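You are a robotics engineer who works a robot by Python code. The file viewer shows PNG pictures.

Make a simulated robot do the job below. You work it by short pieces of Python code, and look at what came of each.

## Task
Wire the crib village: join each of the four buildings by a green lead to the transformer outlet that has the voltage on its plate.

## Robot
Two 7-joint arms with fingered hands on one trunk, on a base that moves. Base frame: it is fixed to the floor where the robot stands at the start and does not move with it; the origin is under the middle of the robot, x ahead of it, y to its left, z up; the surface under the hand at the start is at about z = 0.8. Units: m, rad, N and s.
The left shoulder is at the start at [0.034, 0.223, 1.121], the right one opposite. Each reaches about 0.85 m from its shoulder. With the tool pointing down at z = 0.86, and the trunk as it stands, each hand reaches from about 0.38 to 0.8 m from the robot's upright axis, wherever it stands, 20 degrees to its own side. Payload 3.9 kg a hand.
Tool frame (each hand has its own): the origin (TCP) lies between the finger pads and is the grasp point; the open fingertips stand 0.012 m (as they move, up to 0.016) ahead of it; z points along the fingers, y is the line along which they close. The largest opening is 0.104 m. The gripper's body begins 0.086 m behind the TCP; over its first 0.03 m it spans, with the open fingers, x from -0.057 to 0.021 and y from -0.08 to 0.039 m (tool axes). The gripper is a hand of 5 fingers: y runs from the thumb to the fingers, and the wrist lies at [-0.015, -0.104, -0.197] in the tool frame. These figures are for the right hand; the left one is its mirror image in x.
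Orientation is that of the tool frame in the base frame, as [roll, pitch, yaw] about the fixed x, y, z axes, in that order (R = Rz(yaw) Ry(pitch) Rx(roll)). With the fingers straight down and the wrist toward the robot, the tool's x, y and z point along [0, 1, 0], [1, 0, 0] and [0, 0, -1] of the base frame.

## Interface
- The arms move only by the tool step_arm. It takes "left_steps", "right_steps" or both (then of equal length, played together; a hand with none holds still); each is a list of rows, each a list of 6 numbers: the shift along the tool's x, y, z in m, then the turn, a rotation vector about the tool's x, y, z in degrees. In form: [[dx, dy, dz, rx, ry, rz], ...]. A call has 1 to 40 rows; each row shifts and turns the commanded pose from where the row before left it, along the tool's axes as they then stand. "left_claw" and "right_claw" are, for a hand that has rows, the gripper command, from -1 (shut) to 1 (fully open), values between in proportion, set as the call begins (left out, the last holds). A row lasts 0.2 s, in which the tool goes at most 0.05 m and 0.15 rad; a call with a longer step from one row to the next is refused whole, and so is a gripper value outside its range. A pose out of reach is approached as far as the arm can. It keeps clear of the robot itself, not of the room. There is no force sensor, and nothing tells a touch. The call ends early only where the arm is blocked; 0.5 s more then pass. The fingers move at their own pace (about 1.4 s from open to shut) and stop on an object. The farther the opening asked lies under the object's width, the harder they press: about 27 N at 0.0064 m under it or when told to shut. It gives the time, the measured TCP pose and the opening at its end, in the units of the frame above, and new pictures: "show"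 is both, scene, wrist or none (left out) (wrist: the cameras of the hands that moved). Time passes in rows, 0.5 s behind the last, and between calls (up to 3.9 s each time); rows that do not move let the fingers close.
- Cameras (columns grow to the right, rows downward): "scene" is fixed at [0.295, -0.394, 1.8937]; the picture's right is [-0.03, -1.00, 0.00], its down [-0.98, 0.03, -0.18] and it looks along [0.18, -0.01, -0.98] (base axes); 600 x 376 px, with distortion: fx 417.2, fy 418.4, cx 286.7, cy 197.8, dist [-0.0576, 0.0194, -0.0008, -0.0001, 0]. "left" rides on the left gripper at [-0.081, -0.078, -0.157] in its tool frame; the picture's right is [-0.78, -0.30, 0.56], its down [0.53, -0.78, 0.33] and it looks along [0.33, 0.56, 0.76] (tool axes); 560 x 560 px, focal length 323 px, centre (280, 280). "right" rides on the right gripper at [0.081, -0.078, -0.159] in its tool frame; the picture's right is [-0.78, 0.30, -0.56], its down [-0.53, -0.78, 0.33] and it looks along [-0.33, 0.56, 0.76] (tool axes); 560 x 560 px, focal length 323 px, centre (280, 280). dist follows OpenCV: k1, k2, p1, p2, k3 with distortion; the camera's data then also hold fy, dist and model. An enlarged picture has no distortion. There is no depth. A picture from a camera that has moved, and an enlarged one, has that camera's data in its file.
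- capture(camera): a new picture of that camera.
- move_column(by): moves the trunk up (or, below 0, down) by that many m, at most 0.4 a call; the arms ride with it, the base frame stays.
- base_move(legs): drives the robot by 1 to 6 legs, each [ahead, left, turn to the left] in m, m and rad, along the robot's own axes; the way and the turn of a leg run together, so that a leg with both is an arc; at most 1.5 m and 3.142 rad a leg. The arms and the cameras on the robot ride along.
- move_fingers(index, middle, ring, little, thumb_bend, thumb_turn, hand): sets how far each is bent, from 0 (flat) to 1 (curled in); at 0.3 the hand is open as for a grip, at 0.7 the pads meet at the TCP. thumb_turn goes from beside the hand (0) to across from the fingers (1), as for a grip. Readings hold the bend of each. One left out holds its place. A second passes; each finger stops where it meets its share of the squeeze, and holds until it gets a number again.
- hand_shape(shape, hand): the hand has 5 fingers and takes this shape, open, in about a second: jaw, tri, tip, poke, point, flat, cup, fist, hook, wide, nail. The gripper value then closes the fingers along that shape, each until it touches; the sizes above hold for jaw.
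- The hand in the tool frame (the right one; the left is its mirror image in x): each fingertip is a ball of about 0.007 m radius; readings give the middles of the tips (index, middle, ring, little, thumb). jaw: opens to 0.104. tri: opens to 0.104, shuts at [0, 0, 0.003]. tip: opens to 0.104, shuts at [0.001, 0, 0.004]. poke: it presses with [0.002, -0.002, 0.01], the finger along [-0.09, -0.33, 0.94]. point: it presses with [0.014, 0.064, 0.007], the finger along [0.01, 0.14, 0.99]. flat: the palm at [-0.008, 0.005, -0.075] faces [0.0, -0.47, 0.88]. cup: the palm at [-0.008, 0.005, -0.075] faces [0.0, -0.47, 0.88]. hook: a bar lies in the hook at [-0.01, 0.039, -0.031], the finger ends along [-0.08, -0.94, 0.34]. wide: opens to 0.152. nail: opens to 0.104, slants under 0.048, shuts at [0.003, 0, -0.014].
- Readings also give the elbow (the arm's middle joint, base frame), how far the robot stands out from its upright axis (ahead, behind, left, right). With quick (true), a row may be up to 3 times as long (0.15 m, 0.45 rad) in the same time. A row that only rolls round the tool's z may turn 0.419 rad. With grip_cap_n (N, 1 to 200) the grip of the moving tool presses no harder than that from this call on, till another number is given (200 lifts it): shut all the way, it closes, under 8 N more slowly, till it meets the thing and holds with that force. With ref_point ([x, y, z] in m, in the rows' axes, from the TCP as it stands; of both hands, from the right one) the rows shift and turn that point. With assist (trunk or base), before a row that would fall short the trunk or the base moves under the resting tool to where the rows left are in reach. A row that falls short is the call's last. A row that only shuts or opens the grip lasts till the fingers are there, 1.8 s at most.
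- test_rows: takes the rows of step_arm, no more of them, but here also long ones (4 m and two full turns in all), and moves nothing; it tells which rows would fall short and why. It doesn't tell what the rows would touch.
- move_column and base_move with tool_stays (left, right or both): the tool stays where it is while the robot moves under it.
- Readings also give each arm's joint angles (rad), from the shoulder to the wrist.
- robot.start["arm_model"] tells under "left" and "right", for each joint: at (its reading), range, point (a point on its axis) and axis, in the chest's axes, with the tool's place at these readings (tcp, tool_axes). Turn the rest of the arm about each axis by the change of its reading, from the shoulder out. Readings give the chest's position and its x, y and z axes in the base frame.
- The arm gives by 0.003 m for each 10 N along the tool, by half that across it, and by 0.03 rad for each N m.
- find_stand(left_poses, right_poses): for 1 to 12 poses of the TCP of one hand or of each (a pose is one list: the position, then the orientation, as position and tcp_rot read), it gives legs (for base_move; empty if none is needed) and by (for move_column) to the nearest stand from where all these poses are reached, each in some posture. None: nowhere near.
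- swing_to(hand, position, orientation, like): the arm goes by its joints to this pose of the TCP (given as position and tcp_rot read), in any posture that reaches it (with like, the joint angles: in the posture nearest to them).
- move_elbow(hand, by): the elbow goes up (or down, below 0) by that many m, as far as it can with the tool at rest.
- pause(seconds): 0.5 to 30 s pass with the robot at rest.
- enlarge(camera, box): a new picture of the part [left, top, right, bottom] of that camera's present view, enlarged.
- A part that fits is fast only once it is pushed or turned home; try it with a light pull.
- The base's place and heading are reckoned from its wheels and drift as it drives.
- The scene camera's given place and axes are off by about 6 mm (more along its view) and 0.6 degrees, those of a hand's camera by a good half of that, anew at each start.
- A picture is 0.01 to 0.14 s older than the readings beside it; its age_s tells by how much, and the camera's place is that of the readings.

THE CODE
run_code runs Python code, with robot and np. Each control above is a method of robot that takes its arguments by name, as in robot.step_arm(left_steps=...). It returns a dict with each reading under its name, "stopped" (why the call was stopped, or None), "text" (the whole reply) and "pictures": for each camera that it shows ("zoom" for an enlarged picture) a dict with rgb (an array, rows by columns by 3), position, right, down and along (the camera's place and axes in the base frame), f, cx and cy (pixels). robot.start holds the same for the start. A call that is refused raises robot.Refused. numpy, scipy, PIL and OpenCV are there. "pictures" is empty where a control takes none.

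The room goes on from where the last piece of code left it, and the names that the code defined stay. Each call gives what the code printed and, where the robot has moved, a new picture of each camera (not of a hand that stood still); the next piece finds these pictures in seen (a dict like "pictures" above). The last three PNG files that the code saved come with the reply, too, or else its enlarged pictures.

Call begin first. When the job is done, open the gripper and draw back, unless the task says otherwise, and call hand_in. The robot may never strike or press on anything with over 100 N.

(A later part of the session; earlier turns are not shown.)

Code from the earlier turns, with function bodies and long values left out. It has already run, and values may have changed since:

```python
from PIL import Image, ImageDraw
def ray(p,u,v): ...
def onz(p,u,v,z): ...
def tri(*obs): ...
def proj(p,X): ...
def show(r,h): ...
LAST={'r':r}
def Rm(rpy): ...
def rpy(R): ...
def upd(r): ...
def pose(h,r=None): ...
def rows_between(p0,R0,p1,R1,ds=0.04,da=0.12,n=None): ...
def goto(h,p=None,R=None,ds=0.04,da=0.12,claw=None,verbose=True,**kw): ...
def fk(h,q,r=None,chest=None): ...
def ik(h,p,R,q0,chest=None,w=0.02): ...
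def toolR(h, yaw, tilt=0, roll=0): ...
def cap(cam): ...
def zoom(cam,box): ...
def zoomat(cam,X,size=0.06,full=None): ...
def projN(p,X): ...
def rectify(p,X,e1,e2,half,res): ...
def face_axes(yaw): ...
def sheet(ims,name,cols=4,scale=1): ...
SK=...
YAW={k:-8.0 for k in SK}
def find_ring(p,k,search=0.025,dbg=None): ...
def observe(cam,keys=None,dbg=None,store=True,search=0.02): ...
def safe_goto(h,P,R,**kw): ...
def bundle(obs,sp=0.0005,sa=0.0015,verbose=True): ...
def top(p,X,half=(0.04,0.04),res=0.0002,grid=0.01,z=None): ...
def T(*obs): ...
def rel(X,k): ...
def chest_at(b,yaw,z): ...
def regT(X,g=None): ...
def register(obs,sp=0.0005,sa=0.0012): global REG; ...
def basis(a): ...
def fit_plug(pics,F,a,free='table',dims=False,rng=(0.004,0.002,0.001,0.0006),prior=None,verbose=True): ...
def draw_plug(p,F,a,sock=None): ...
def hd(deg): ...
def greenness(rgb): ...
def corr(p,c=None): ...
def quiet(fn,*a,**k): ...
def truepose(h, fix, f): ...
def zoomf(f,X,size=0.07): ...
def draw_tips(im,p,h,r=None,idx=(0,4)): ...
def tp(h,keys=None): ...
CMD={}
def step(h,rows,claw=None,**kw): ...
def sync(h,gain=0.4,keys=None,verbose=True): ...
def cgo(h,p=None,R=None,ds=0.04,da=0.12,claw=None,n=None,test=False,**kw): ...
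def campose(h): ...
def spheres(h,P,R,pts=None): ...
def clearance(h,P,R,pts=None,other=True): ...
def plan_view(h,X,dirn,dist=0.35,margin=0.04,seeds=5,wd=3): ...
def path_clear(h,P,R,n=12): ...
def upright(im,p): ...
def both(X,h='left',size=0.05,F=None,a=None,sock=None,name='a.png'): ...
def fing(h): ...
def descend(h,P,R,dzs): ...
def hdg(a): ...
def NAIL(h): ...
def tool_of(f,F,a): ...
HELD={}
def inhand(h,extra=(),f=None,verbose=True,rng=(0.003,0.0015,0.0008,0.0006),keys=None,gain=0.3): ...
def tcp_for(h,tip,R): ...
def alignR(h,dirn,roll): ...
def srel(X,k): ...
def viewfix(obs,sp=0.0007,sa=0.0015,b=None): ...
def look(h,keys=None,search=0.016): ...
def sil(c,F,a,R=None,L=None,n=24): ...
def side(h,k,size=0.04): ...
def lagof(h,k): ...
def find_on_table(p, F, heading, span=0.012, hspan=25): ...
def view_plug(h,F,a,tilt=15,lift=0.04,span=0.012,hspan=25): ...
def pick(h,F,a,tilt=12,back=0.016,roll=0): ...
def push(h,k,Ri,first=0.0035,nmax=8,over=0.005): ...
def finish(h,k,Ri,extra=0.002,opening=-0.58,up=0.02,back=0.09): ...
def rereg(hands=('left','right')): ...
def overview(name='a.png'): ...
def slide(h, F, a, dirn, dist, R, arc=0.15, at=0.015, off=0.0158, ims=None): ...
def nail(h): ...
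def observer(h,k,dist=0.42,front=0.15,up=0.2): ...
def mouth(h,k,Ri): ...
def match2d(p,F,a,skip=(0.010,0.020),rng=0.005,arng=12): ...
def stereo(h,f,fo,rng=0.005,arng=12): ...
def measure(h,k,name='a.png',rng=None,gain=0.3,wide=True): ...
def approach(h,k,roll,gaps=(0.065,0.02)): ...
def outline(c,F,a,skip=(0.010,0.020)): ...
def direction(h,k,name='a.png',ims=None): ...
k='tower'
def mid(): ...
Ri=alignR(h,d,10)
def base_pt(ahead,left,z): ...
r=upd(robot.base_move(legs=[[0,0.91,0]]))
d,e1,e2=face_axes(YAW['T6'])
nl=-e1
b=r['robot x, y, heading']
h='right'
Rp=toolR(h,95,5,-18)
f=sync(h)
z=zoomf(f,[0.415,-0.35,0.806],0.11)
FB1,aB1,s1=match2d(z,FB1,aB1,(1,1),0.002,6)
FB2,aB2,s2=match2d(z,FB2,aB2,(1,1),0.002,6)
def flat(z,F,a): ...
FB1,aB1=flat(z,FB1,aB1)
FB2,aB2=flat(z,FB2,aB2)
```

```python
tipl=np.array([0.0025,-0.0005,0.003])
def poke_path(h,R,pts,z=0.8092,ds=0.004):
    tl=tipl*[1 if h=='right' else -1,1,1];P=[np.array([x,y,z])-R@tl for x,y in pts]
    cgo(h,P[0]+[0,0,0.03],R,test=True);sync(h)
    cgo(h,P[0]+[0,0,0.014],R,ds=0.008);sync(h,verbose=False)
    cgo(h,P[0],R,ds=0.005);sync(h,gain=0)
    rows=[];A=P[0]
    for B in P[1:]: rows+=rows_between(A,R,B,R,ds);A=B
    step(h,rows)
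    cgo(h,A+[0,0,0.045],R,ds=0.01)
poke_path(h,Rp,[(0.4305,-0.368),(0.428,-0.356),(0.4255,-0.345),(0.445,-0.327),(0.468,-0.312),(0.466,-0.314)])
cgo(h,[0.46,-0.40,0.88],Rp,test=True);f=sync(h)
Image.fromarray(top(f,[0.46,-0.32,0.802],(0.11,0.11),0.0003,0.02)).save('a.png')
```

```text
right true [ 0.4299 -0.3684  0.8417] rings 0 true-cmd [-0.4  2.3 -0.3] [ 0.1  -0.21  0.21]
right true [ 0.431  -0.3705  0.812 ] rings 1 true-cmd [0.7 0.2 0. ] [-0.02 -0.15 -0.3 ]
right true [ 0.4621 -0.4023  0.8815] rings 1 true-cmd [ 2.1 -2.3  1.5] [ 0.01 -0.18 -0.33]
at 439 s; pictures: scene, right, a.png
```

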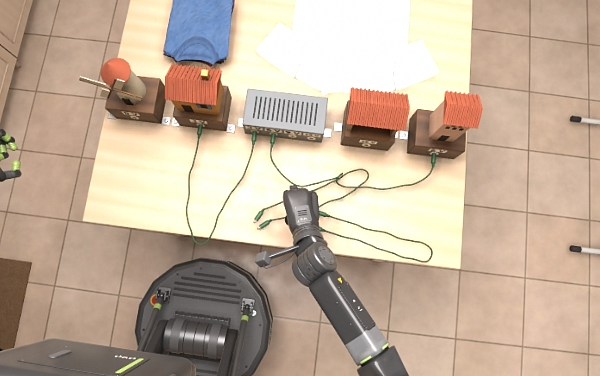

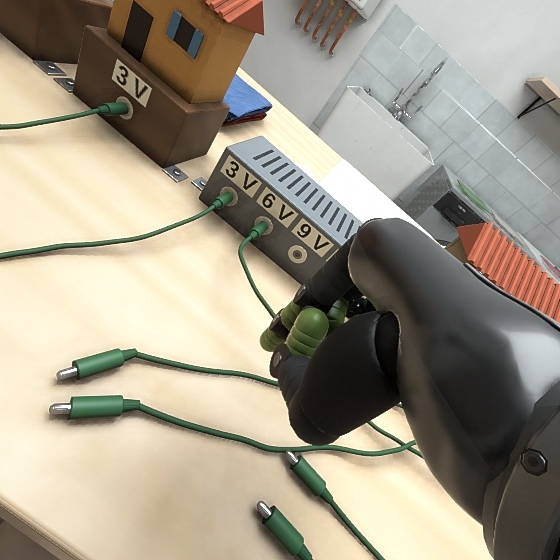

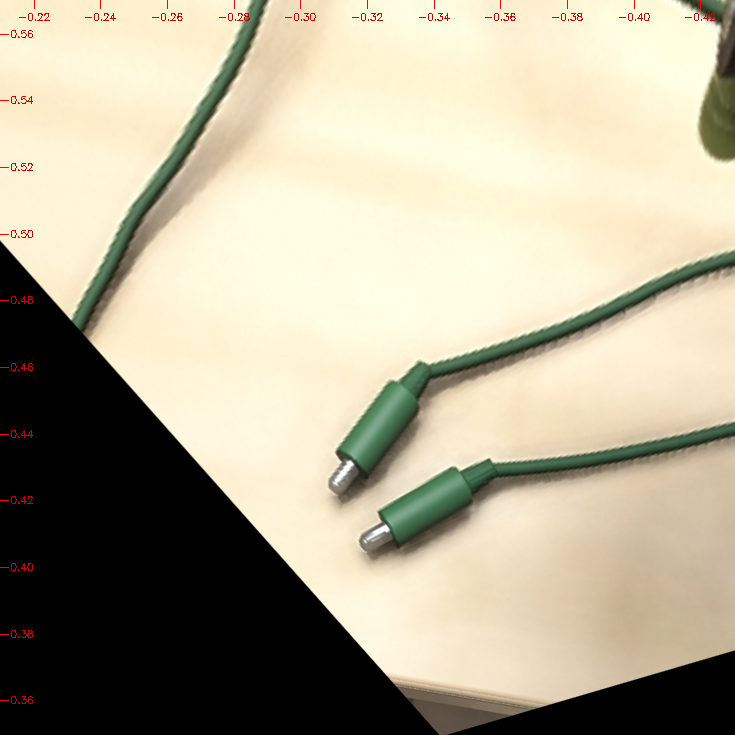

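```python
def poke_path(h,R,pts,z=0.8092,ds=0.004,ims=None):
    tl=tipl*[1 if h=='right' else -1,1,1];P=[np.array([x,y,z])-R@tl for x,y in pts]
    cgo(h,P[0]+[0,0,0.03],R,test=True);sync(h)
    cgo(h,P[0]+[0,0,0.014],R,ds=0.008);sync(h,verbose=False)
    cgo(h,P[0],R,ds=0.005);sync(h,gain=0)
    for B in P[1:]:
        cgo(h,B,R,ds=ds)
        if ims is not None: ims.append(zoomat(h,B,0.12)['rgb'])
    cgo(h,P[-1]+[0,0,0.045],R,ds=0.01)
ims=[]
poke_path(h,Rp,[(0.4315,-0.3335),(0.441,-0.319),(0.452,-0.304),(0.466,-0.290),(0.464,-0.292)],z=0.8085,ims=ims)
cgo(h,[0.47,-0.39,0.88],Rp,test=True);f=sync(h)
sheet(ims,'b.png',4,0.7)
Image.fromarray(top(f,[0.46,-0.30,0.802],(0.11,0.11),0.0003,0.02)).save('a.png')
```

```text
right true [ 0.4318 -0.3375  0.8403] rings 0 true-cmd [ 0.4 -1.3 -1. ] [-0.07  0.17 -0.  ]
right true [ 0.4302 -0.3366  0.8115] rings 0 true-cmd [-1.2 -0.4  0.2] [0.04 0.18 0.05]
right true [ 0.47   -0.3898  0.881 ] rings 1 true-cmd [-0.   0.2  1. ] [-0.02 -0.27  0.11]
at 449 s; pictures: scene, right, b.png, a.png
```

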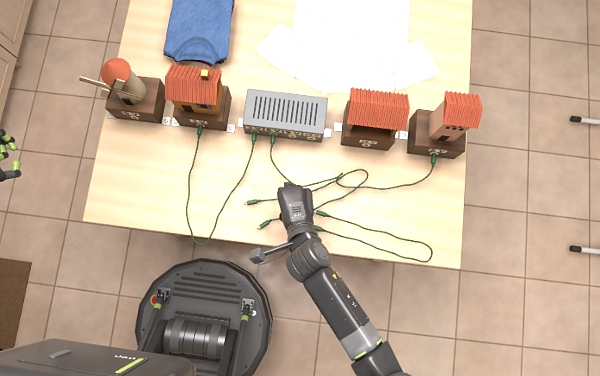

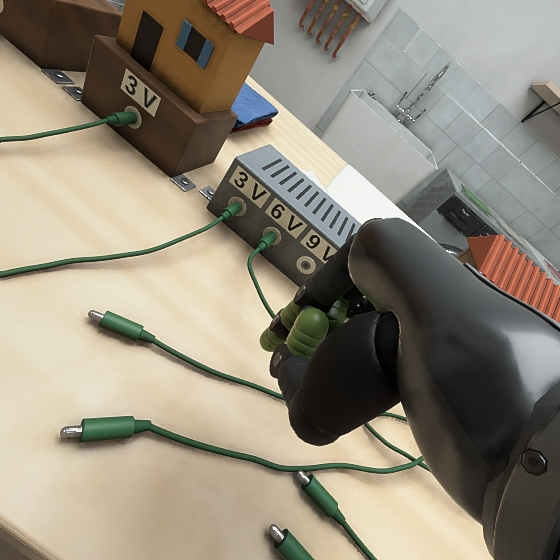

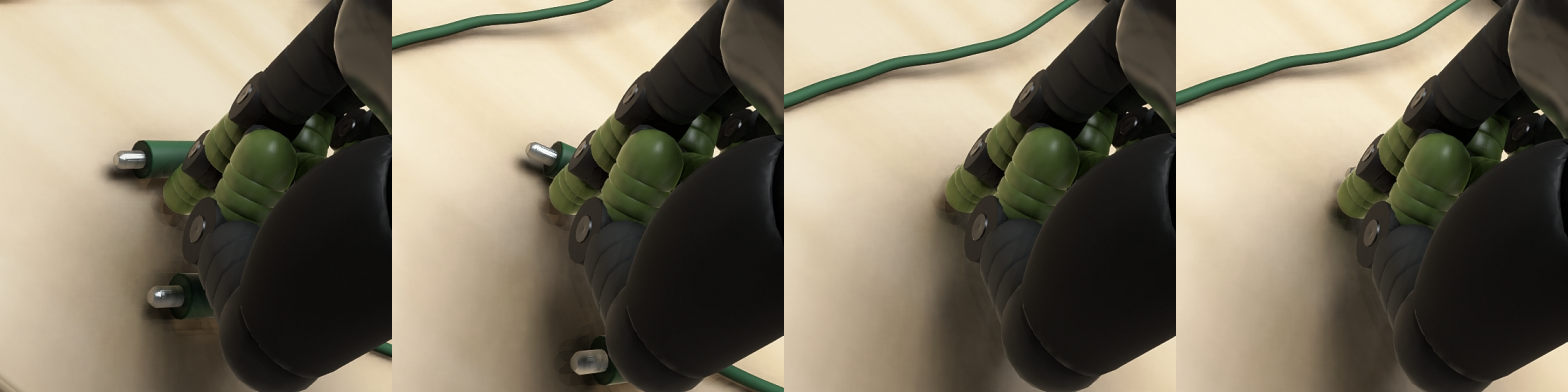

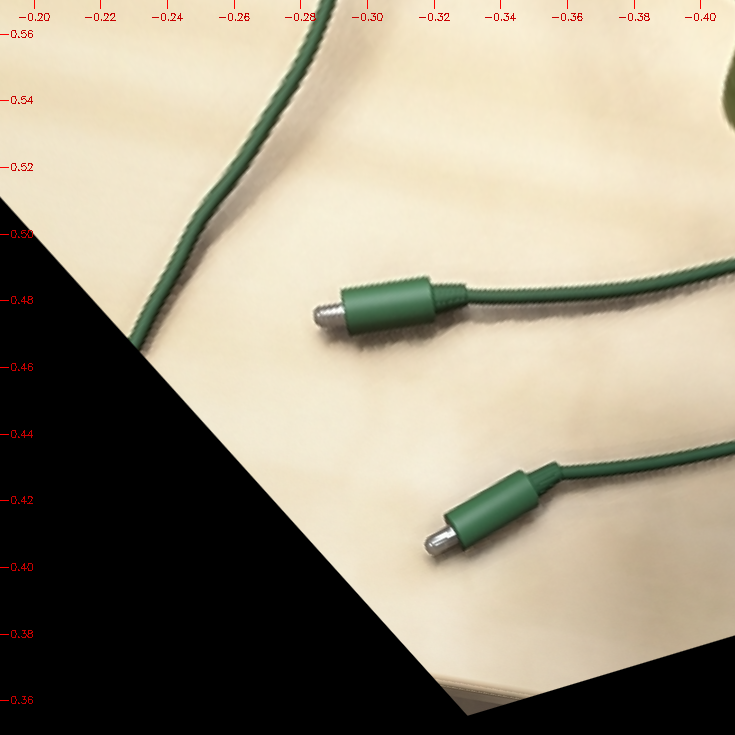

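```python
nail(h)
F1,a1,im=view_plug(h,np.array([0.474,-0.293,0.8058]),hd(97),lift=0.045)
f=sync(h,gain=0,verbose=False);z=zoomf(f,F1-a1*0.012,0.06);zs=zoomat('scene',F1,0.06)
sheet([im,draw_plug(zs,F1,a1)],'a.png',2)
```

```text
w 0.0232 tips [0.0022, 0.0189, -0.0141] [0.0015, -0.0203, -0.0143] bend [0.71, 0.93, 0.95, 0.96, 0.5, 1.0]
right true [ 0.4793 -0.3363  0.8507] rings 0 true-cmd [-0.2  1.4 -0.1] [-0.04 -0.03 -0.  ]
coarse score 0.90 [ 0.4748 -0.2953  0.8058] 99.0
plug F [ 0.4747 -0.2954  0.8058] heading 98.5 pitch 0.0 n [78] med res 0.35
at 455 s; pictures: scene, right, a.png
```

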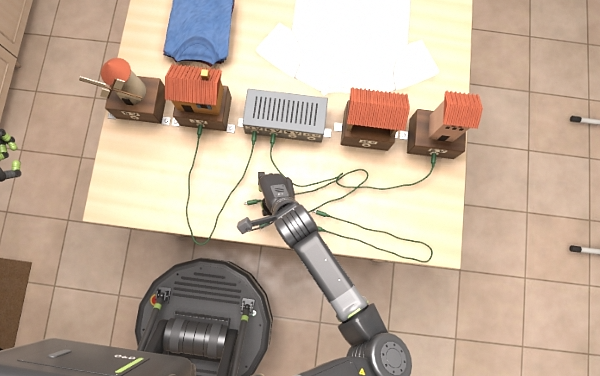

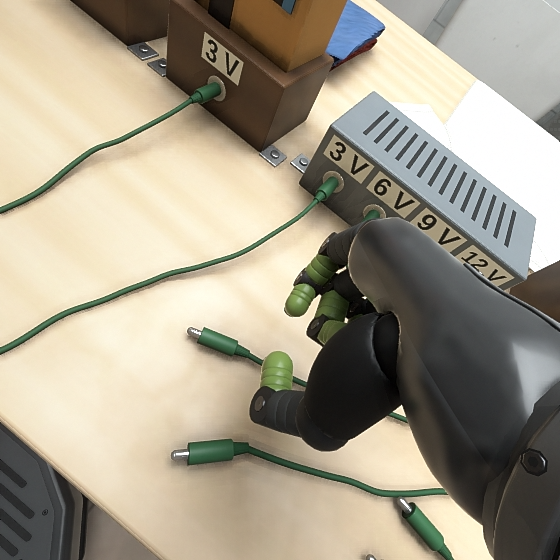

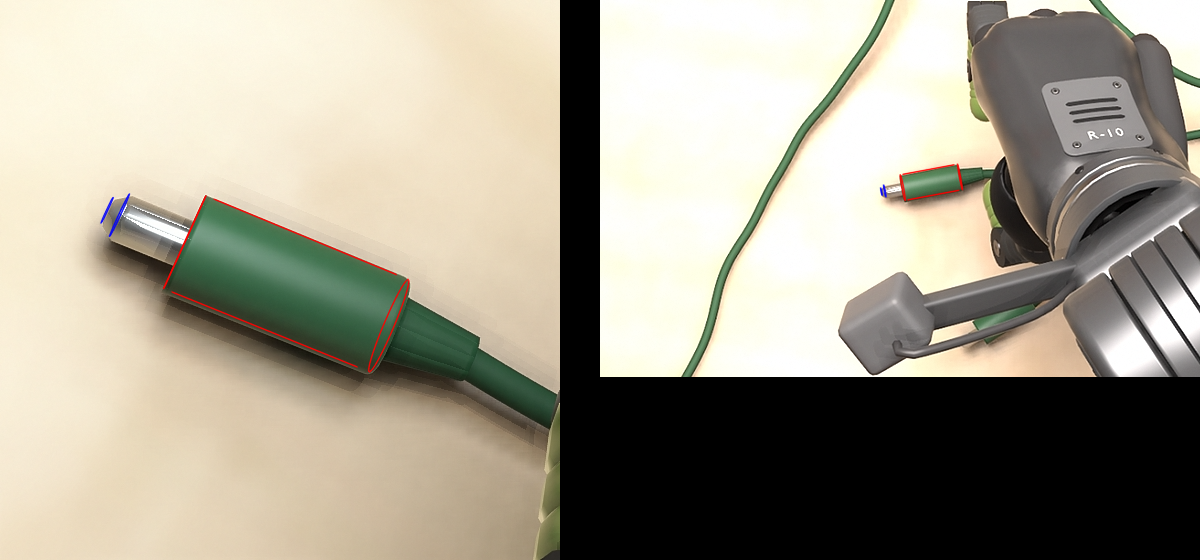

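```python
def pick(h,F,a,tilt=13,back=0.016,roll=0):
    G=F-a*back;G[2]=0.809;Rg=toolR(h,hdg(a),tilt,roll);Pg=G-Rg@NAIL(h)
    cgo(h,Pg+[0,0,0.02],Rg,test=True);sync(h,verbose=False)
    cgo(h,Pg+[0,0,0.008],Rg,ds=0.006);sync(h,verbose=False)
    f=descend(h,Pg,Rg,[0.003,0.0,-0.0015,-0.0025,-0.0035])
    ims=[draw_plug(zoomf(f,G,0.07),F,a)]
    step(h,[[0]*6],claw=-1,grip_cap_n=5);fing(h);step(h,[[0]*6]*2)
    cgo(h,CMD[h][0]+[0,0,0.024],ds=0.008);fing(h)
    for c in (12,27): step(h,[[0]*6]*3,claw=-1,grip_cap_n=c)
    fing(h)
    s=1 if h=='right' else -1;at=np.array([s*np.cos(np.radians(tilt)),0,np.sin(np.radians(tilt))])
    HELD[h]=(np.array([s*0.0045,-0.0018,-0.0105])+at*back,at)
    f=sync(h,verbose=False);Fq=f['P']+f['R']@HELD[h][0];z=zoomf(f,Fq-f['R']@at*0.01,0.06);Fq,aq,sc=match2d(z,Fq,f['R']@at);print('held score %.2f'%sc)
    ims.append(draw_plug(z,Fq,aq))
    return ims
ims=pick(h,F1,a1);sheet(ims,'a.png',2)
```

```text
dz 0.0030 true-goal [ 0.3 -0.9  4.7]
dz 0.0000 true-goal [ 2.4 -1.5 -0.7]
dz -0.0015 true-goal [ 0.7  0.2 -2.8]
dz -0.0025 true-goal [ 0.7 -0.  -2.9]
dz -0.0035 true-goal [ 1.6  0.6 -0.6]
w 0.0083 tips [0.0042, 0.0093, -0.0132] [0.0028, -0.0151, -0.0148] bend [0.74, 0.93, 0.95, 0.96, 0.5, 1.0]
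w 0.0069 tips [0.0027, 0.0077, -0.0126] [0.0032, -0.0127, -0.0151] bend [0.75, 0.98, 0.99, 1.0, 0.5, 1.0]
w 0.0045 tips [0.0059, 0.0074, -0.0131] [0.0019, -0.0127, -0.0151] bend [0.75, 1.0, 1.0, 1.0, 0.5, 1.0]
held score 0.40
at 464 s; pictures: scene, right, a.png
```

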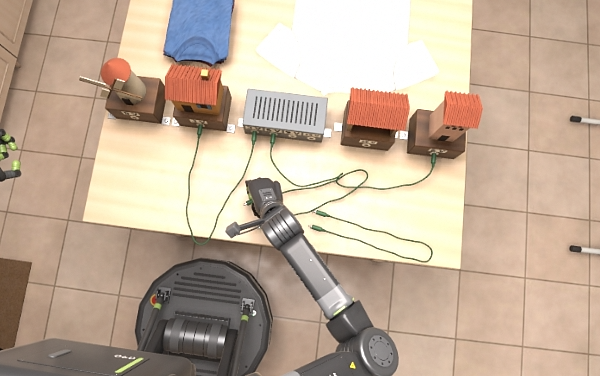

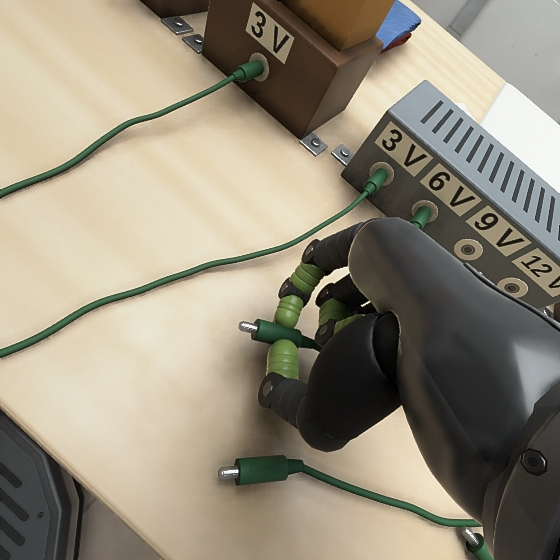

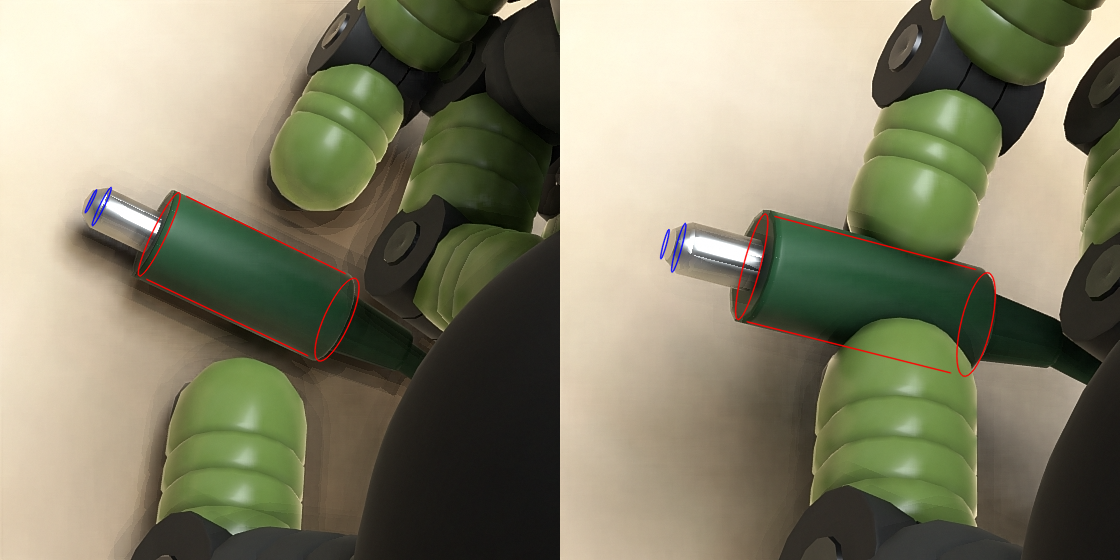

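```python
k='T9'
cgo(h,CMD[h][0]+[0,0,0.015],ds=0.01)
a_=HELD[h][1];a_=a_+np.array([0,-0.18,0]);a_/=np.linalg.norm(a_);HELD[h]=(np.array([0.0045,-0.0018,-0.0105])+a_*0.0185,a_)
Ri=alignR(h,d,12)
Pi=tcp_for(h,SK[k]-d*0.07+[0,0,0.015],Ri)
print(robot.test_rows(right_steps=rows_between(*CMD[h],Pi,Ri)+rows_between(Pi,Ri,tcp_for(h,SK[k]+d*0.016,Ri),Ri))['text'])
cgo(h,Pi,Ri,da=0.07,ds=0.012,test=True);print(LAST['r']['right_joint angles']);fing(h)
AM_seed=LAST['r']['left_joint angles']
o='left';Pv,Rv,qv=plan_view(o,SK[k]-d*0.02,-d*0.15+nl*0.92+np.array([0,0,0.33]),0.42,margin=0.04,wd=6,seeds=8)
print(path_clear(o,Pv,Rv));print(robot.test_rows(left_steps=rows_between(*pose(o),Pv,Rv))['text'])
```

```text
every row is in reach
right fingertips at the last pose, as now bent (base frame): [[0.629, -0.429, 0.832], [0.609, -0.419, 0.875], [0.592, -0.413, 0.878], [0.581, -0.407, 0.881], [0.632, -0.408, 0.837]]
[0.532, 0.278, -0.428, 1.518, -0.037, -1.969, 2.072]
w 0.0032 tips [0.0109, 0.0069, -0.0132] [0.0024, -0.0122, -0.0149] bend [0.75, 1.0, 1.0, 1.0, 0.5, 1.0]
view cost 0.005 q [ 1.01  0.6  -1.47  1.59  1.8  -0.6   2.35] P [ 0.5348 -0.1747  0.9035] cam [ 0.6262 -0.0176  0.9713] dir [0.   0.94 0.33] dist 0.42 clear 0.040
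0.0399458017636805
every row is in reach
left fingertips at the last pose, as now bent (base frame): [[0.537, -0.162, 0.884], [0.528, -0.128, 0.907], [0.512, -0.118, 0.912], [0.5, -0.112, 0.914], [0.539, -0.16, 0.921]]
at 472 s; pictures: scene, right
```

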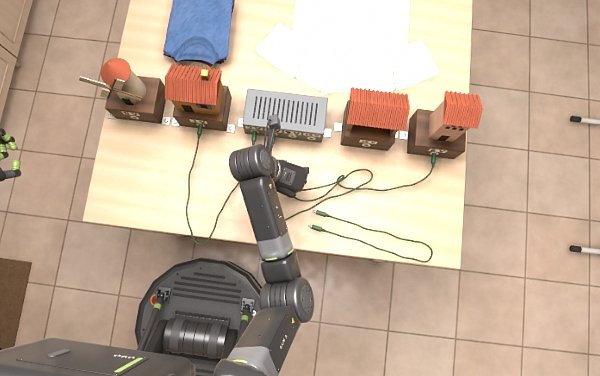

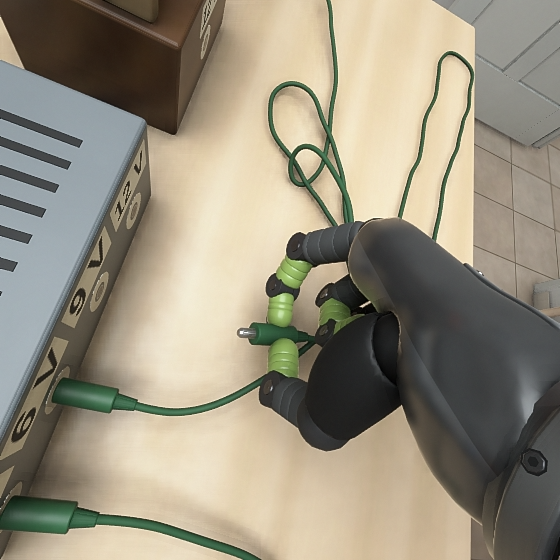

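```python
i0=zoomat(h,pose(h)[0]+pose(h)[1]@[0.005,0,-0.012],0.06)['rgb']
step(h,[[0]*6]*2,claw=-1,grip_cap_n=8);fing(h)
Rg=toolR(h,62,13,0);Pg=np.array([0.485,-0.335,0.809])-Rg@NAIL(h)
cgo(h,Pg+[0,0,0.03],Rg,da=0.08,ds=0.012,test=True);fing(h)
i1=zoomat(h,pose(h)[0]+pose(h)[1]@[0.005,0,-0.012],0.06)['rgb']
cgo(h,Pg+[0,0,0.001],Rg,ds=0.006);step(h,[[0]*6]*4,claw=-0.55);fing(h)
cgo(h,Pg+[0,0,0.03],Rg,ds=0.008)
cgo(h,Pg+[0,0,0.05]-hd(62)*0.04,Rg);f=sync(h)
sheet([i0,i1,top(f,[0.48,-0.33,0.802],(0.11,0.11),0.0004,0.02)],'a.png',3)
```

```text
w 0.0037 tips [0.0036, 0.0079, -0.0129] [0.0017, -0.0131, -0.0147] bend [0.75, 1.0, 1.0, 1.0, 0.5, 1.0]
w 0.004 tips [0.0036, 0.0079, -0.0129] [0.0017, -0.0131, -0.0147] bend [0.75, 0.98, 0.99, 1.0, 0.5, 1.0]
w 0.0229 tips [0.0034, 0.0191, -0.0128] [0.0019, -0.0199, -0.0143] bend [0.71, 0.93, 0.95, 0.96, 0.5, 1.0]
right true [ 0.4659 -0.3705  0.8471] rings 3 true-cmd [-0.5 -0.4  2.4] [-0.24 -0.15 -0.04]
at 483 s; pictures: scene, right, a.png
```

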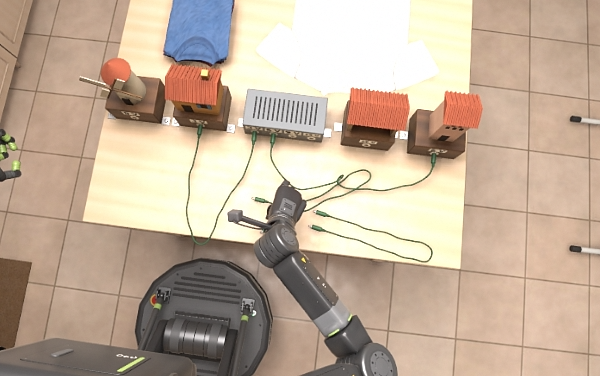

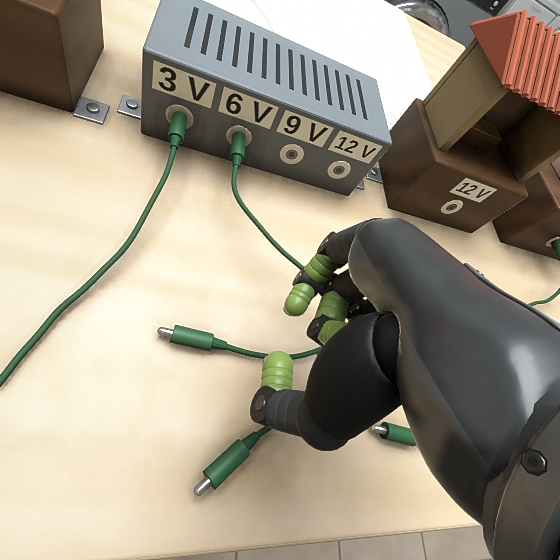

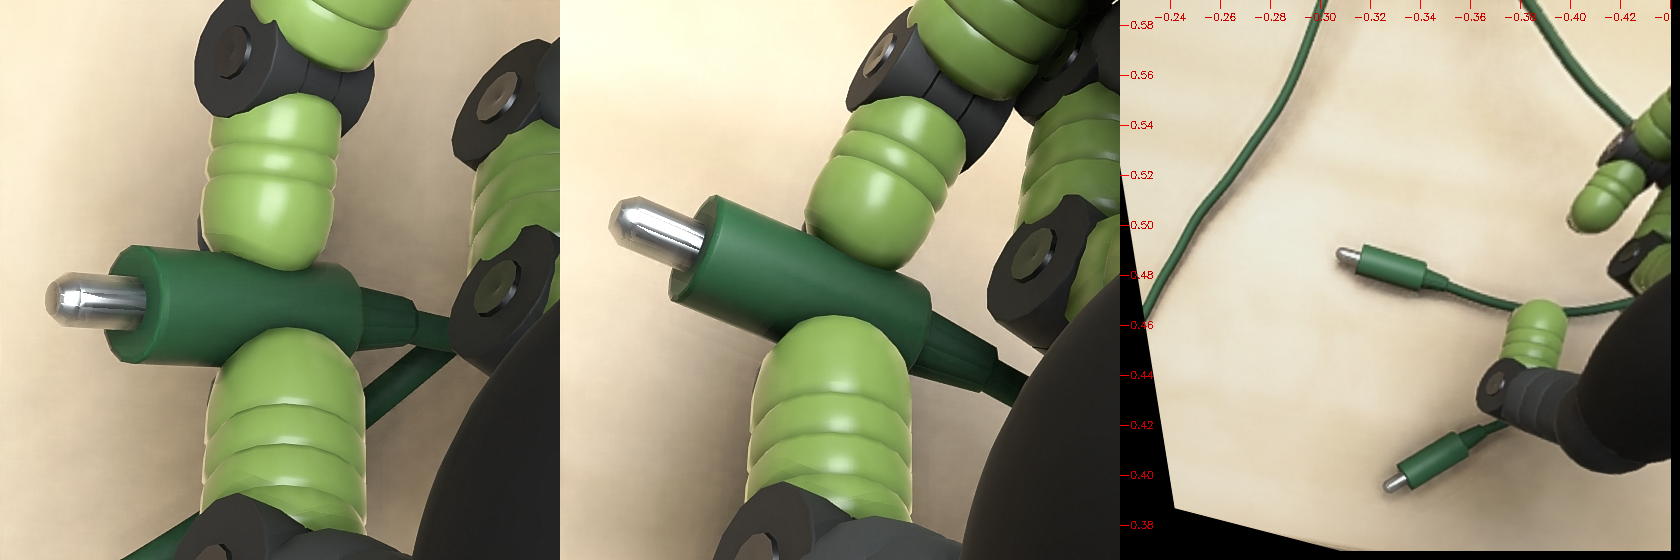

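```python
def pick(h,F,a,tilt=13,back=0.015,roll=0,caps=(10,15)):
    G=F-a*back;G[2]=0.809;Rg=toolR(h,hdg(a),tilt,roll);Pg=G-Rg@NAIL(h)
    cgo(h,Pg+[0,0,0.02],Rg,test=True);sync(h,verbose=False)
    cgo(h,Pg+[0,0,0.008],Rg,ds=0.006);sync(h,verbose=False)
    f=descend(h,Pg,Rg,[0.003,0.0,-0.0015,-0.0025])
    ims=[draw_plug(zoomf(f,G,0.07),F,a)]
    step(h,[[0]*6],claw=-1,grip_cap_n=5);fing(h);step(h,[[0]*6]*2)
    cgo(h,CMD[h][0]+[0,0,0.024],ds=0.008);fing(h)
    for c in caps: step(h,[[0]*6]*3,claw=-1,grip_cap_n=c)
    fing(h)
    s=1 if h=='right' else -1;at=np.array([s*np.cos(np.radians(tilt)),0,np.sin(np.radians(tilt))])
    HELD[h]=(np.array([s*0.004,-0.0018,-0.0105])+at*back,at)
    f=sync(h,verbose=False);Fq=f['P']+f['R']@HELD[h][0];z=zoomf(f,Fq-f['R']@at*0.01,0.06);Fq,aq,sc=match2d(z,Fq,f['R']@at);print('held score %.2f'%sc)
    HELD[h]=tool_of(f,Fq,aq);ims.append(draw_plug(z,Fq,aq))
    return ims
F1,a1,im=view_plug(h,np.array([0.486,-0.316,0.8058]),hd(76),lift=0.045)
ims=pick(h,F1,a1);sheet([im]+ims,'a.png',3)
```

```text
right true [ 0.4752 -0.3601  0.8507] rings 3 true-cmd [ 0.1 -0.4 -0.1] [-0.    0.18 -0.35]
coarse score 0.91 [ 0.4864 -0.3149  0.8058] 72.0
plug F [ 0.4857 -0.3152  0.8058] heading 73.3 pitch 0.0 n [77] med res 0.33 
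dz 0.0030 true-goal [-0.3  1.2  0.5]
dz 0.0000 true-goal [-0.3 -0.4 -1.5]
dz -0.0015 true-goal [ 0.7  0.  -2. ]
dz -0.0025 true-goal [ 0.8  0.  -2.8]
w 0.0109 tips [0.0034, 0.0099, -0.0131] [0.0032, -0.0148, -0.0148] bend [0.74, 0.93, 0.95, 0.96, 0.5, 1.0]
w 0.0071 tips [0.0027, 0.0093, -0.0139] [0.0036, -0.0129, -0.0152] bend [0.75, 0.97, 0.99, 1.0, 0.5, 1.0]
w 0.0062 tips [0.0047, 0.0085, -0.013] [0.0036, -0.0129, -0.0152] bend [0.75, 1.0, 1.0, 1.0, 0.5, 1.0]
held score 0.53
at 494 s; pictures: scene, right, a.png
```

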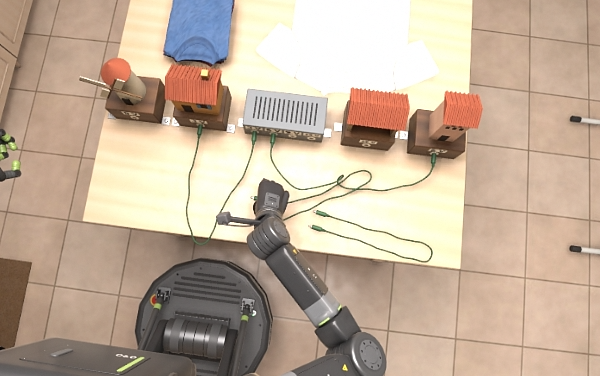

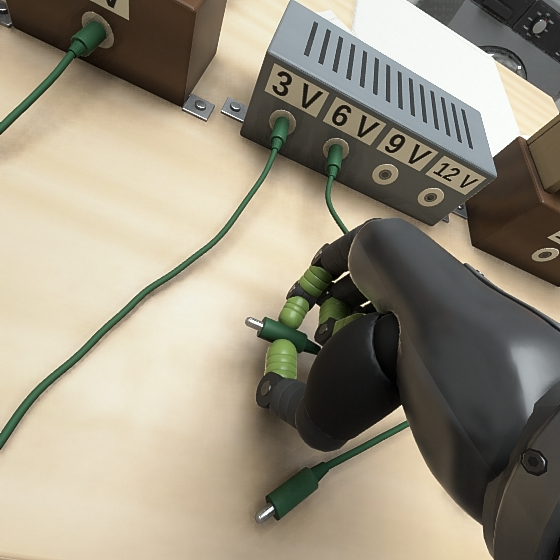

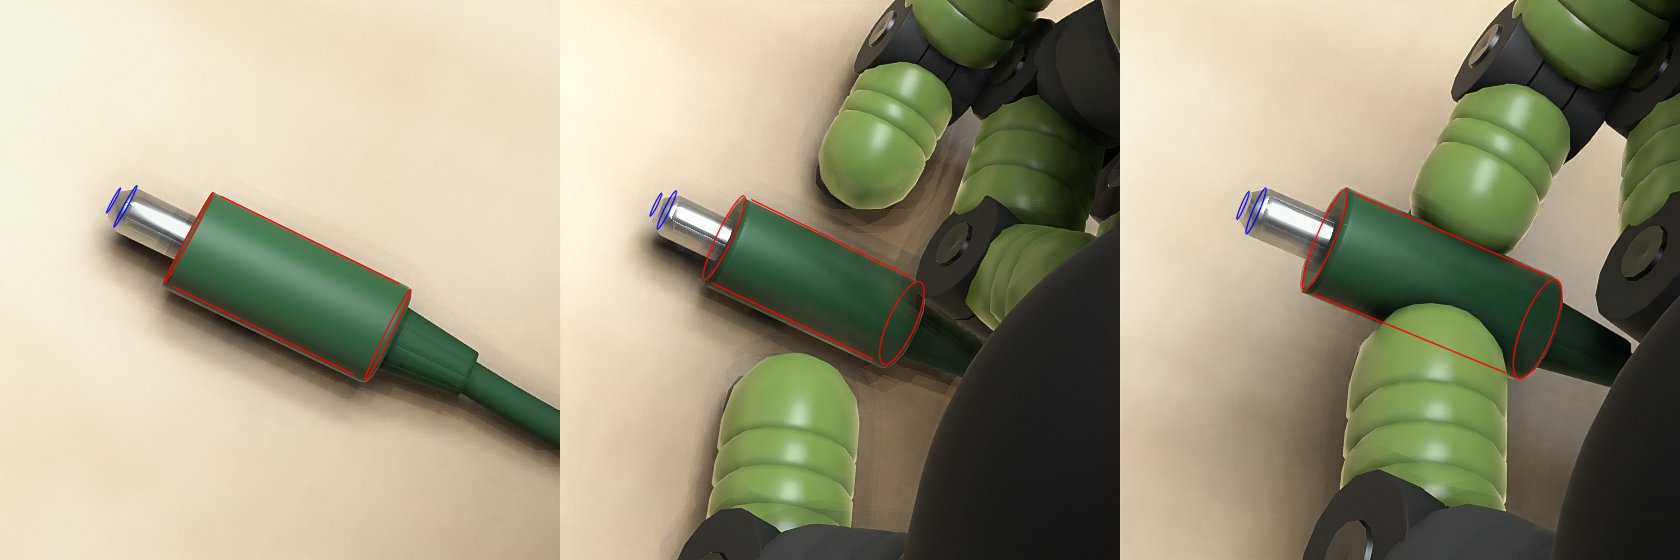

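```python
cgo(h,CMD[h][0]+[0,0,0.015],ds=0.01)
Ri=alignR(h,d,12)
Pi=tcp_for(h,SK[k]-d*0.075+[0,0,0.015],Ri)
cgo(h,Pi,Ri,da=0.07,ds=0.012,test=True);print(LAST['r']['right_joint angles']);fing(h)
pc=path_clear(o,Pv+nl*0.02,Rv);print(pc)
if pc>0.025 and safe_goto(o,Pv+nl*0.02,Rv):
    CMD[o]=[Pv+nl*0.02,Rv];F,a,f,fo=measure(h,k)
```

```text
[0.497, 0.33, -0.45, 1.606, -0.002, -1.906, 2.011]
w 0.0051 tips [0.0039, 0.0084, -0.0127] [0.002, -0.0128, -0.0153] bend [0.75, 1.0, 1.0, 1.0, 0.5, 1.0]
0.0399458017636805
left at [ 0.539  -0.1557  0.9033] err mm [ 0.8 -0.8 -0.2] deg [ 0.38 -0.3   0.24] q [1.133, 0.672, -1.625, 1.642, 1.96, -0.524, 2.274]
rings ['T9', 'T12', 'stable'] ['T9'] scores 0.53 0.63 gap [0. 0.] in tool mid [  3.2  -3.1 -12. ] tilt 12.2
   TIP (depth,left,up) mm [-76.    1.8  14.9] yaw err 2.5 pitch 2.3 true-cmd [-0.6 -0.8 -1.6]
at 505 s; pictures: scene, right, left, a.png
```

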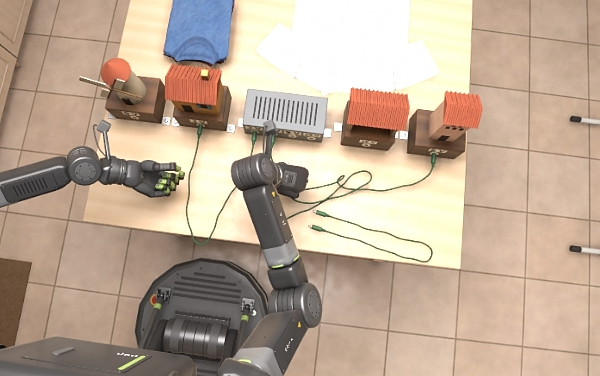

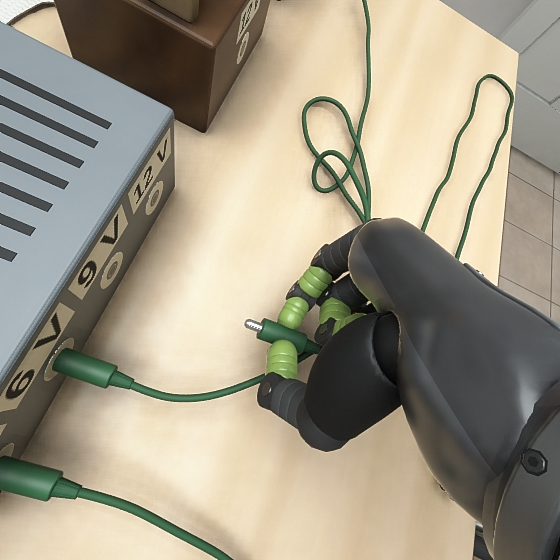

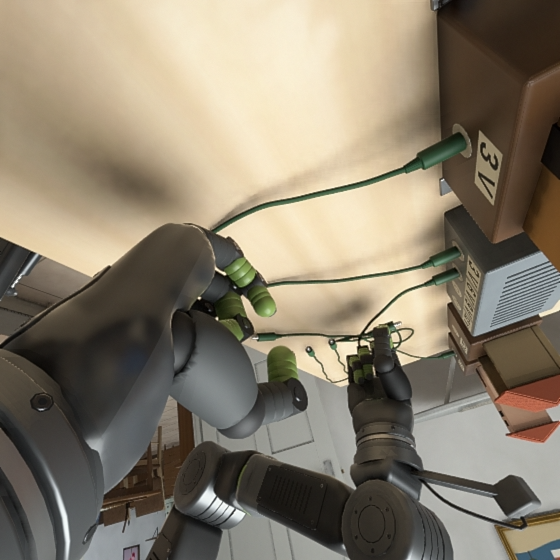

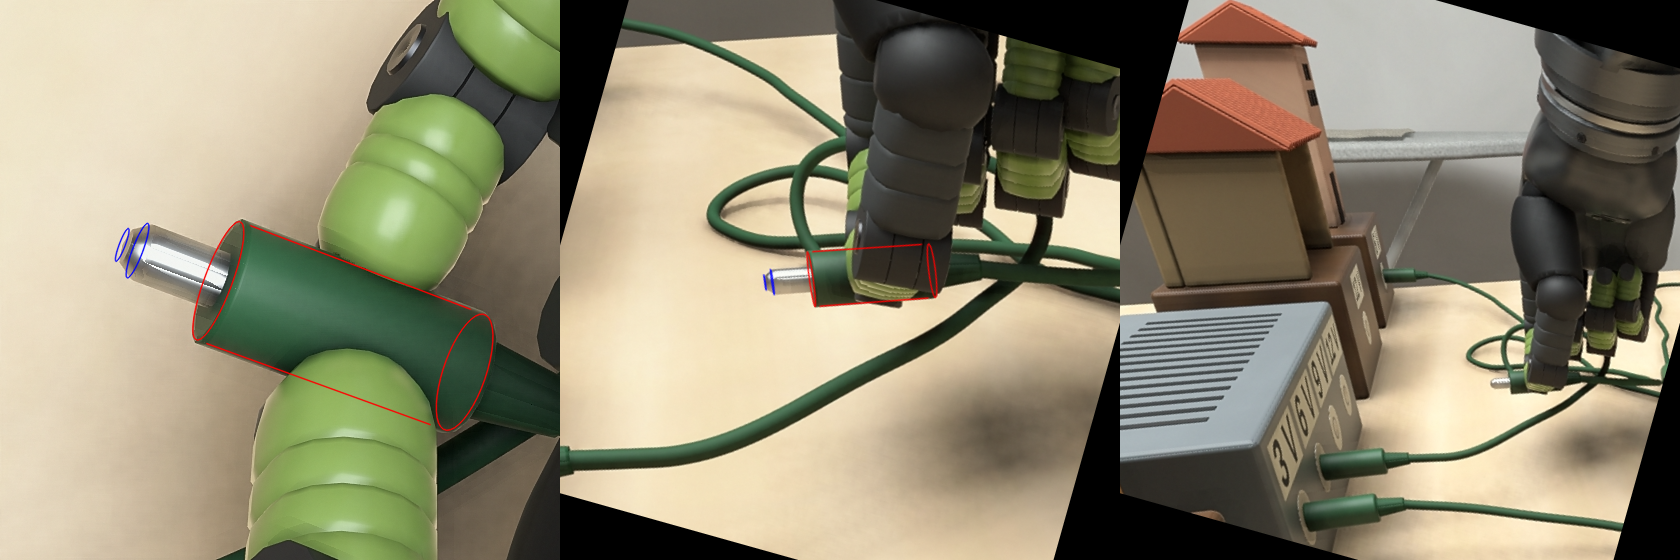

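```python
Ri=approach(h,k,13,(0.055,0.02));fing(h)
Ri=alignR(h,d,13);e=mouth(h,k,Ri);fing(h)
```

```text
rings ['T9'] ['T9', 'T12'] scores 0.47 0.71 gap [0.1 0. ] in tool mid [  1.7  -1.3 -11.4] tilt 12.8
   TIP (depth,left,up) mm [-56.4  -0.3  -1.5] yaw err 0.1 pitch -1.0 true-cmd [0.2 0.8 0.1]
rings [] [] scores 0.47 0.66 gap [0.8 0.4] in tool mid [  1.8  -4.2 -12.4] tilt 12.6
   TIP (depth,left,up) mm [-20.5   2.5   0.1] yaw err 0.3 pitch 0.0 true-cmd [-0.5 -0.1 -1.1]
w 0.0051 tips [0.0039, 0.0084, -0.0127] [0.002, -0.0128, -0.0153] bend [0.75, 1.0, 1.0, 1.0, 0.5, 1.0]
rings [] [] scores 0.49 0.55 gap [0.7 0.3] in tool mid [  0.7  -3.3 -11.1] tilt 13.2
   TIP (depth,left,up) mm [-2.7 -1.5 -1.6] yaw err -0.4 pitch -0.5 true-cmd [ 0.7 -0.8  0.2]
rings [] [] scores 0.50 0.56 gap [0.2 0.1] in tool mid [  1.3  -1.5 -11.1] tilt 13.2
   TIP (depth,left,up) mm [-2.7 -1.3 -0.9] yaw err -0.0 pitch -0.4 true-cmd [0.3 0.2 0.1]
rings [] [] scores 0.52 0.55 gap [0.3 0.2] in tool mid [  1.1  -3.8 -11.4] tilt 12.8
   TIP (depth,left,up) mm [-2.8  1.3 -0.1] yaw err 0.4 pitch -0.2 true-cmd [ 0.1 -0.2 -0.4]
rings [] [] scores 0.50 0.55 gap [0.6 0.3] in tool mid [  0.9  -2.4 -11.4] tilt 13.0
   TIP (depth,left,up) mm [-3.1 -0.7 -0.1] yaw err 0.0 pitch -0.5 true-cmd [0.1 0.1 0. ]
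w 0.0051 tips [0.0039, 0.0084, -0.0127] [0.002, -0.0128, -0.0153] bend [0.75, 1.0, 1.0, 1.0, 0.5, 1.0]
at 511 s; pictures: scene, right, b55.png, b20.png, a.png
```

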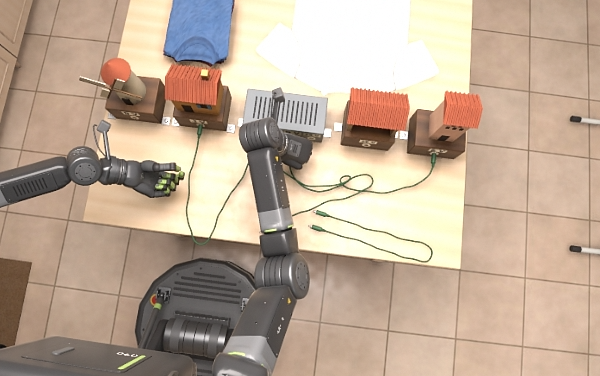

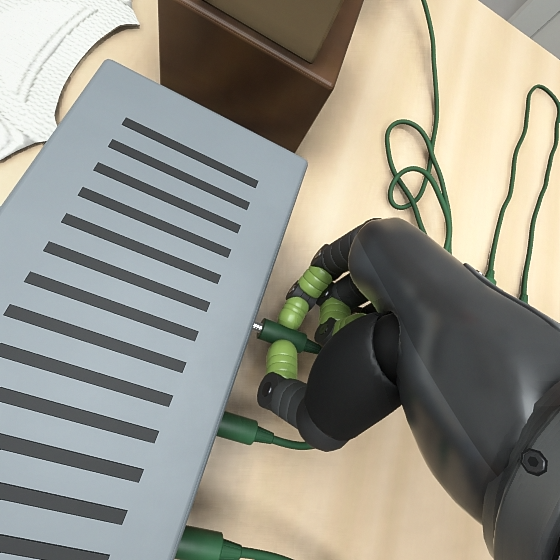

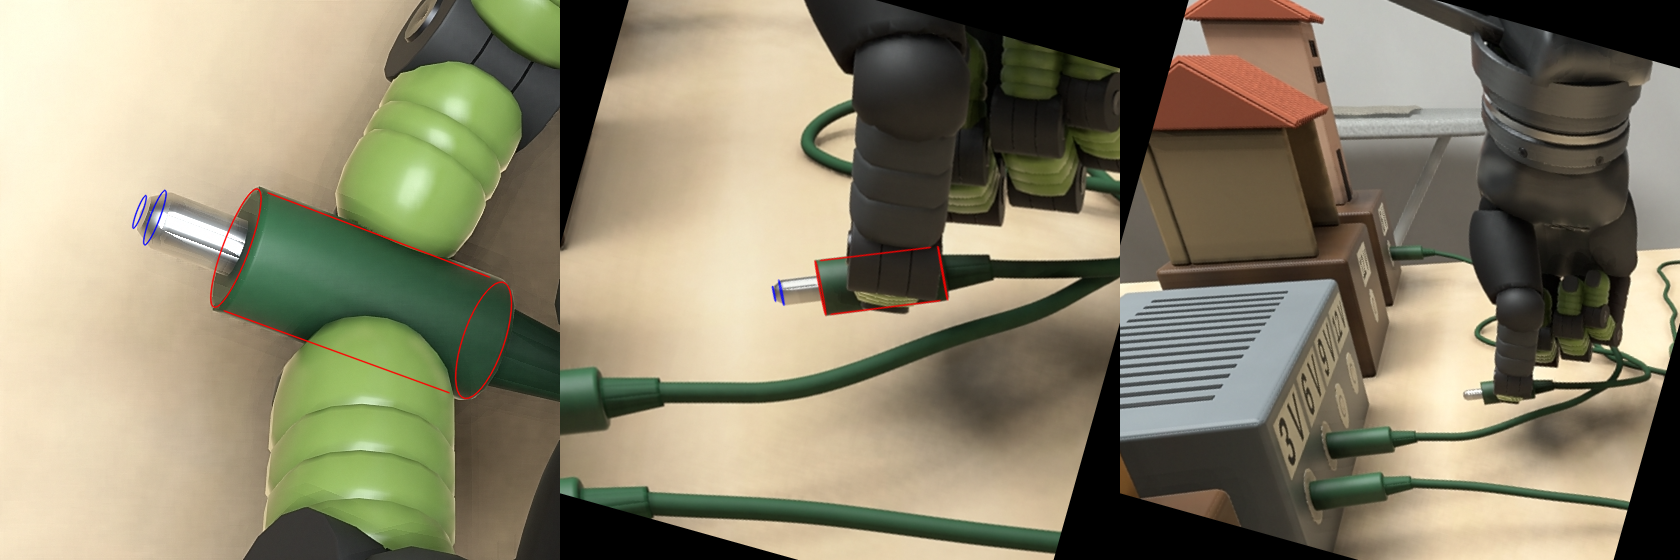

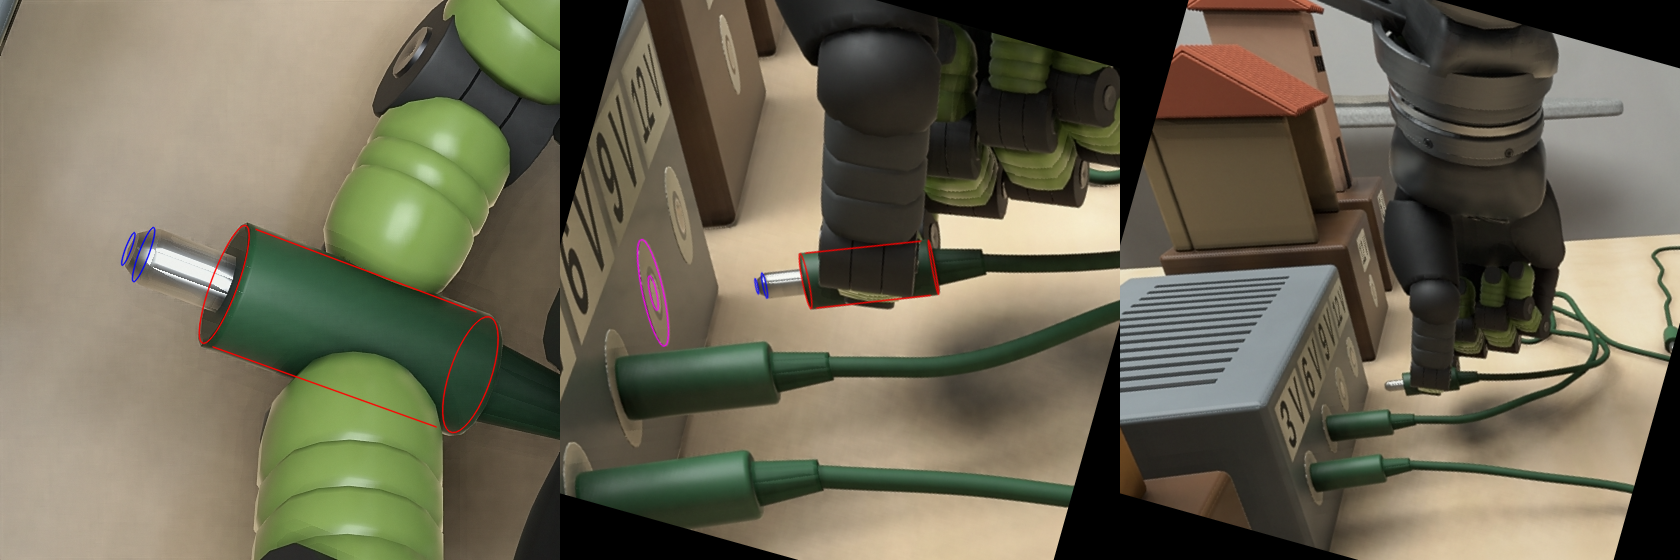

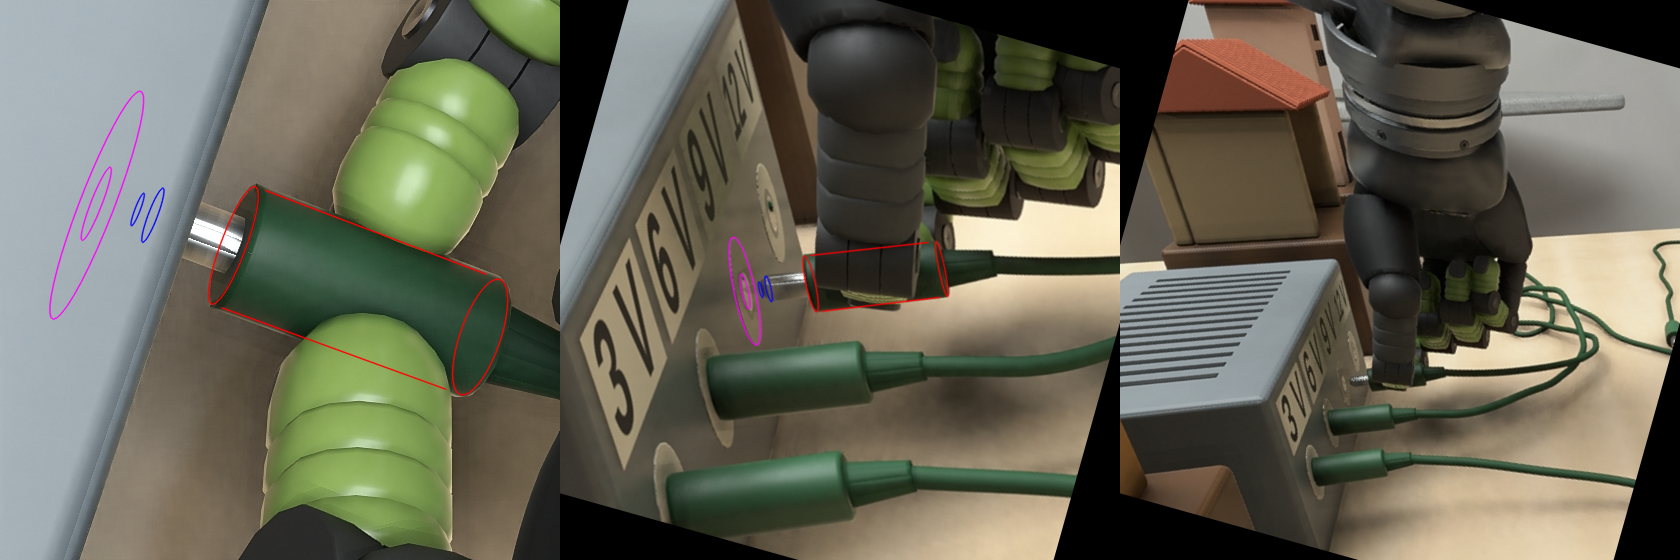

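```python
push(h,k,Ri,first=0.0025-e[0],over=0.0055,nmax=9);fing(h)
```

```text
yaw err -0.8 pitch -0.8 front [-7.  -1.7 -1.1] scores 0.46 0.55 true-cmd [-0.4  0.6 -1. ] inhand [16.1 -2.4 -8.2]
yaw err 0.9 pitch 0.2 front [-7.2 -0.8 -0.8] scores 0.45 0.56 true-cmd [-2.4 -0.3 -0.8] inhand [15.3 -4.2 -8.2]
yaw err 0.0 pitch -0.3 front [-5.9 -1.1 -0.6] scores 0.48 0.53 true-cmd [-3.7  1.5 -0.8] inhand [15.7 -2.1 -8.9]
yaw err 1.4 pitch 0.9 front [-4.6 -0.1 -0.2] scores 0.47 0.56 true-cmd [-4.5 -0.  -2.1] inhand [ 15.3  -4.9 -10.1]
yaw err 1.2 pitch 0.5 front [-1.5 -0.4 -0.2] scores 0.45 0.56 true-cmd [-3.5 -0.5 -0.9] inhand [14.8 -4.4 -9. ]
yaw err 0.9 pitch -0.1 front [ 0.1  0.5 -0.2] scores 0.45 0.53 true-cmd [-4.   0.8 -1.3] inhand [14.5 -3.9 -9.4]
end of stroke
cmd depth of front 5.4
w 0.0049 tips [0.0039, 0.0076, -0.0146] [0.0012, -0.0121, -0.0161] bend [0.75, 1.0, 1.0, 1.0, 0.5, 1.0]
at 518 s; pictures: scene, right, a.png, b.png
```

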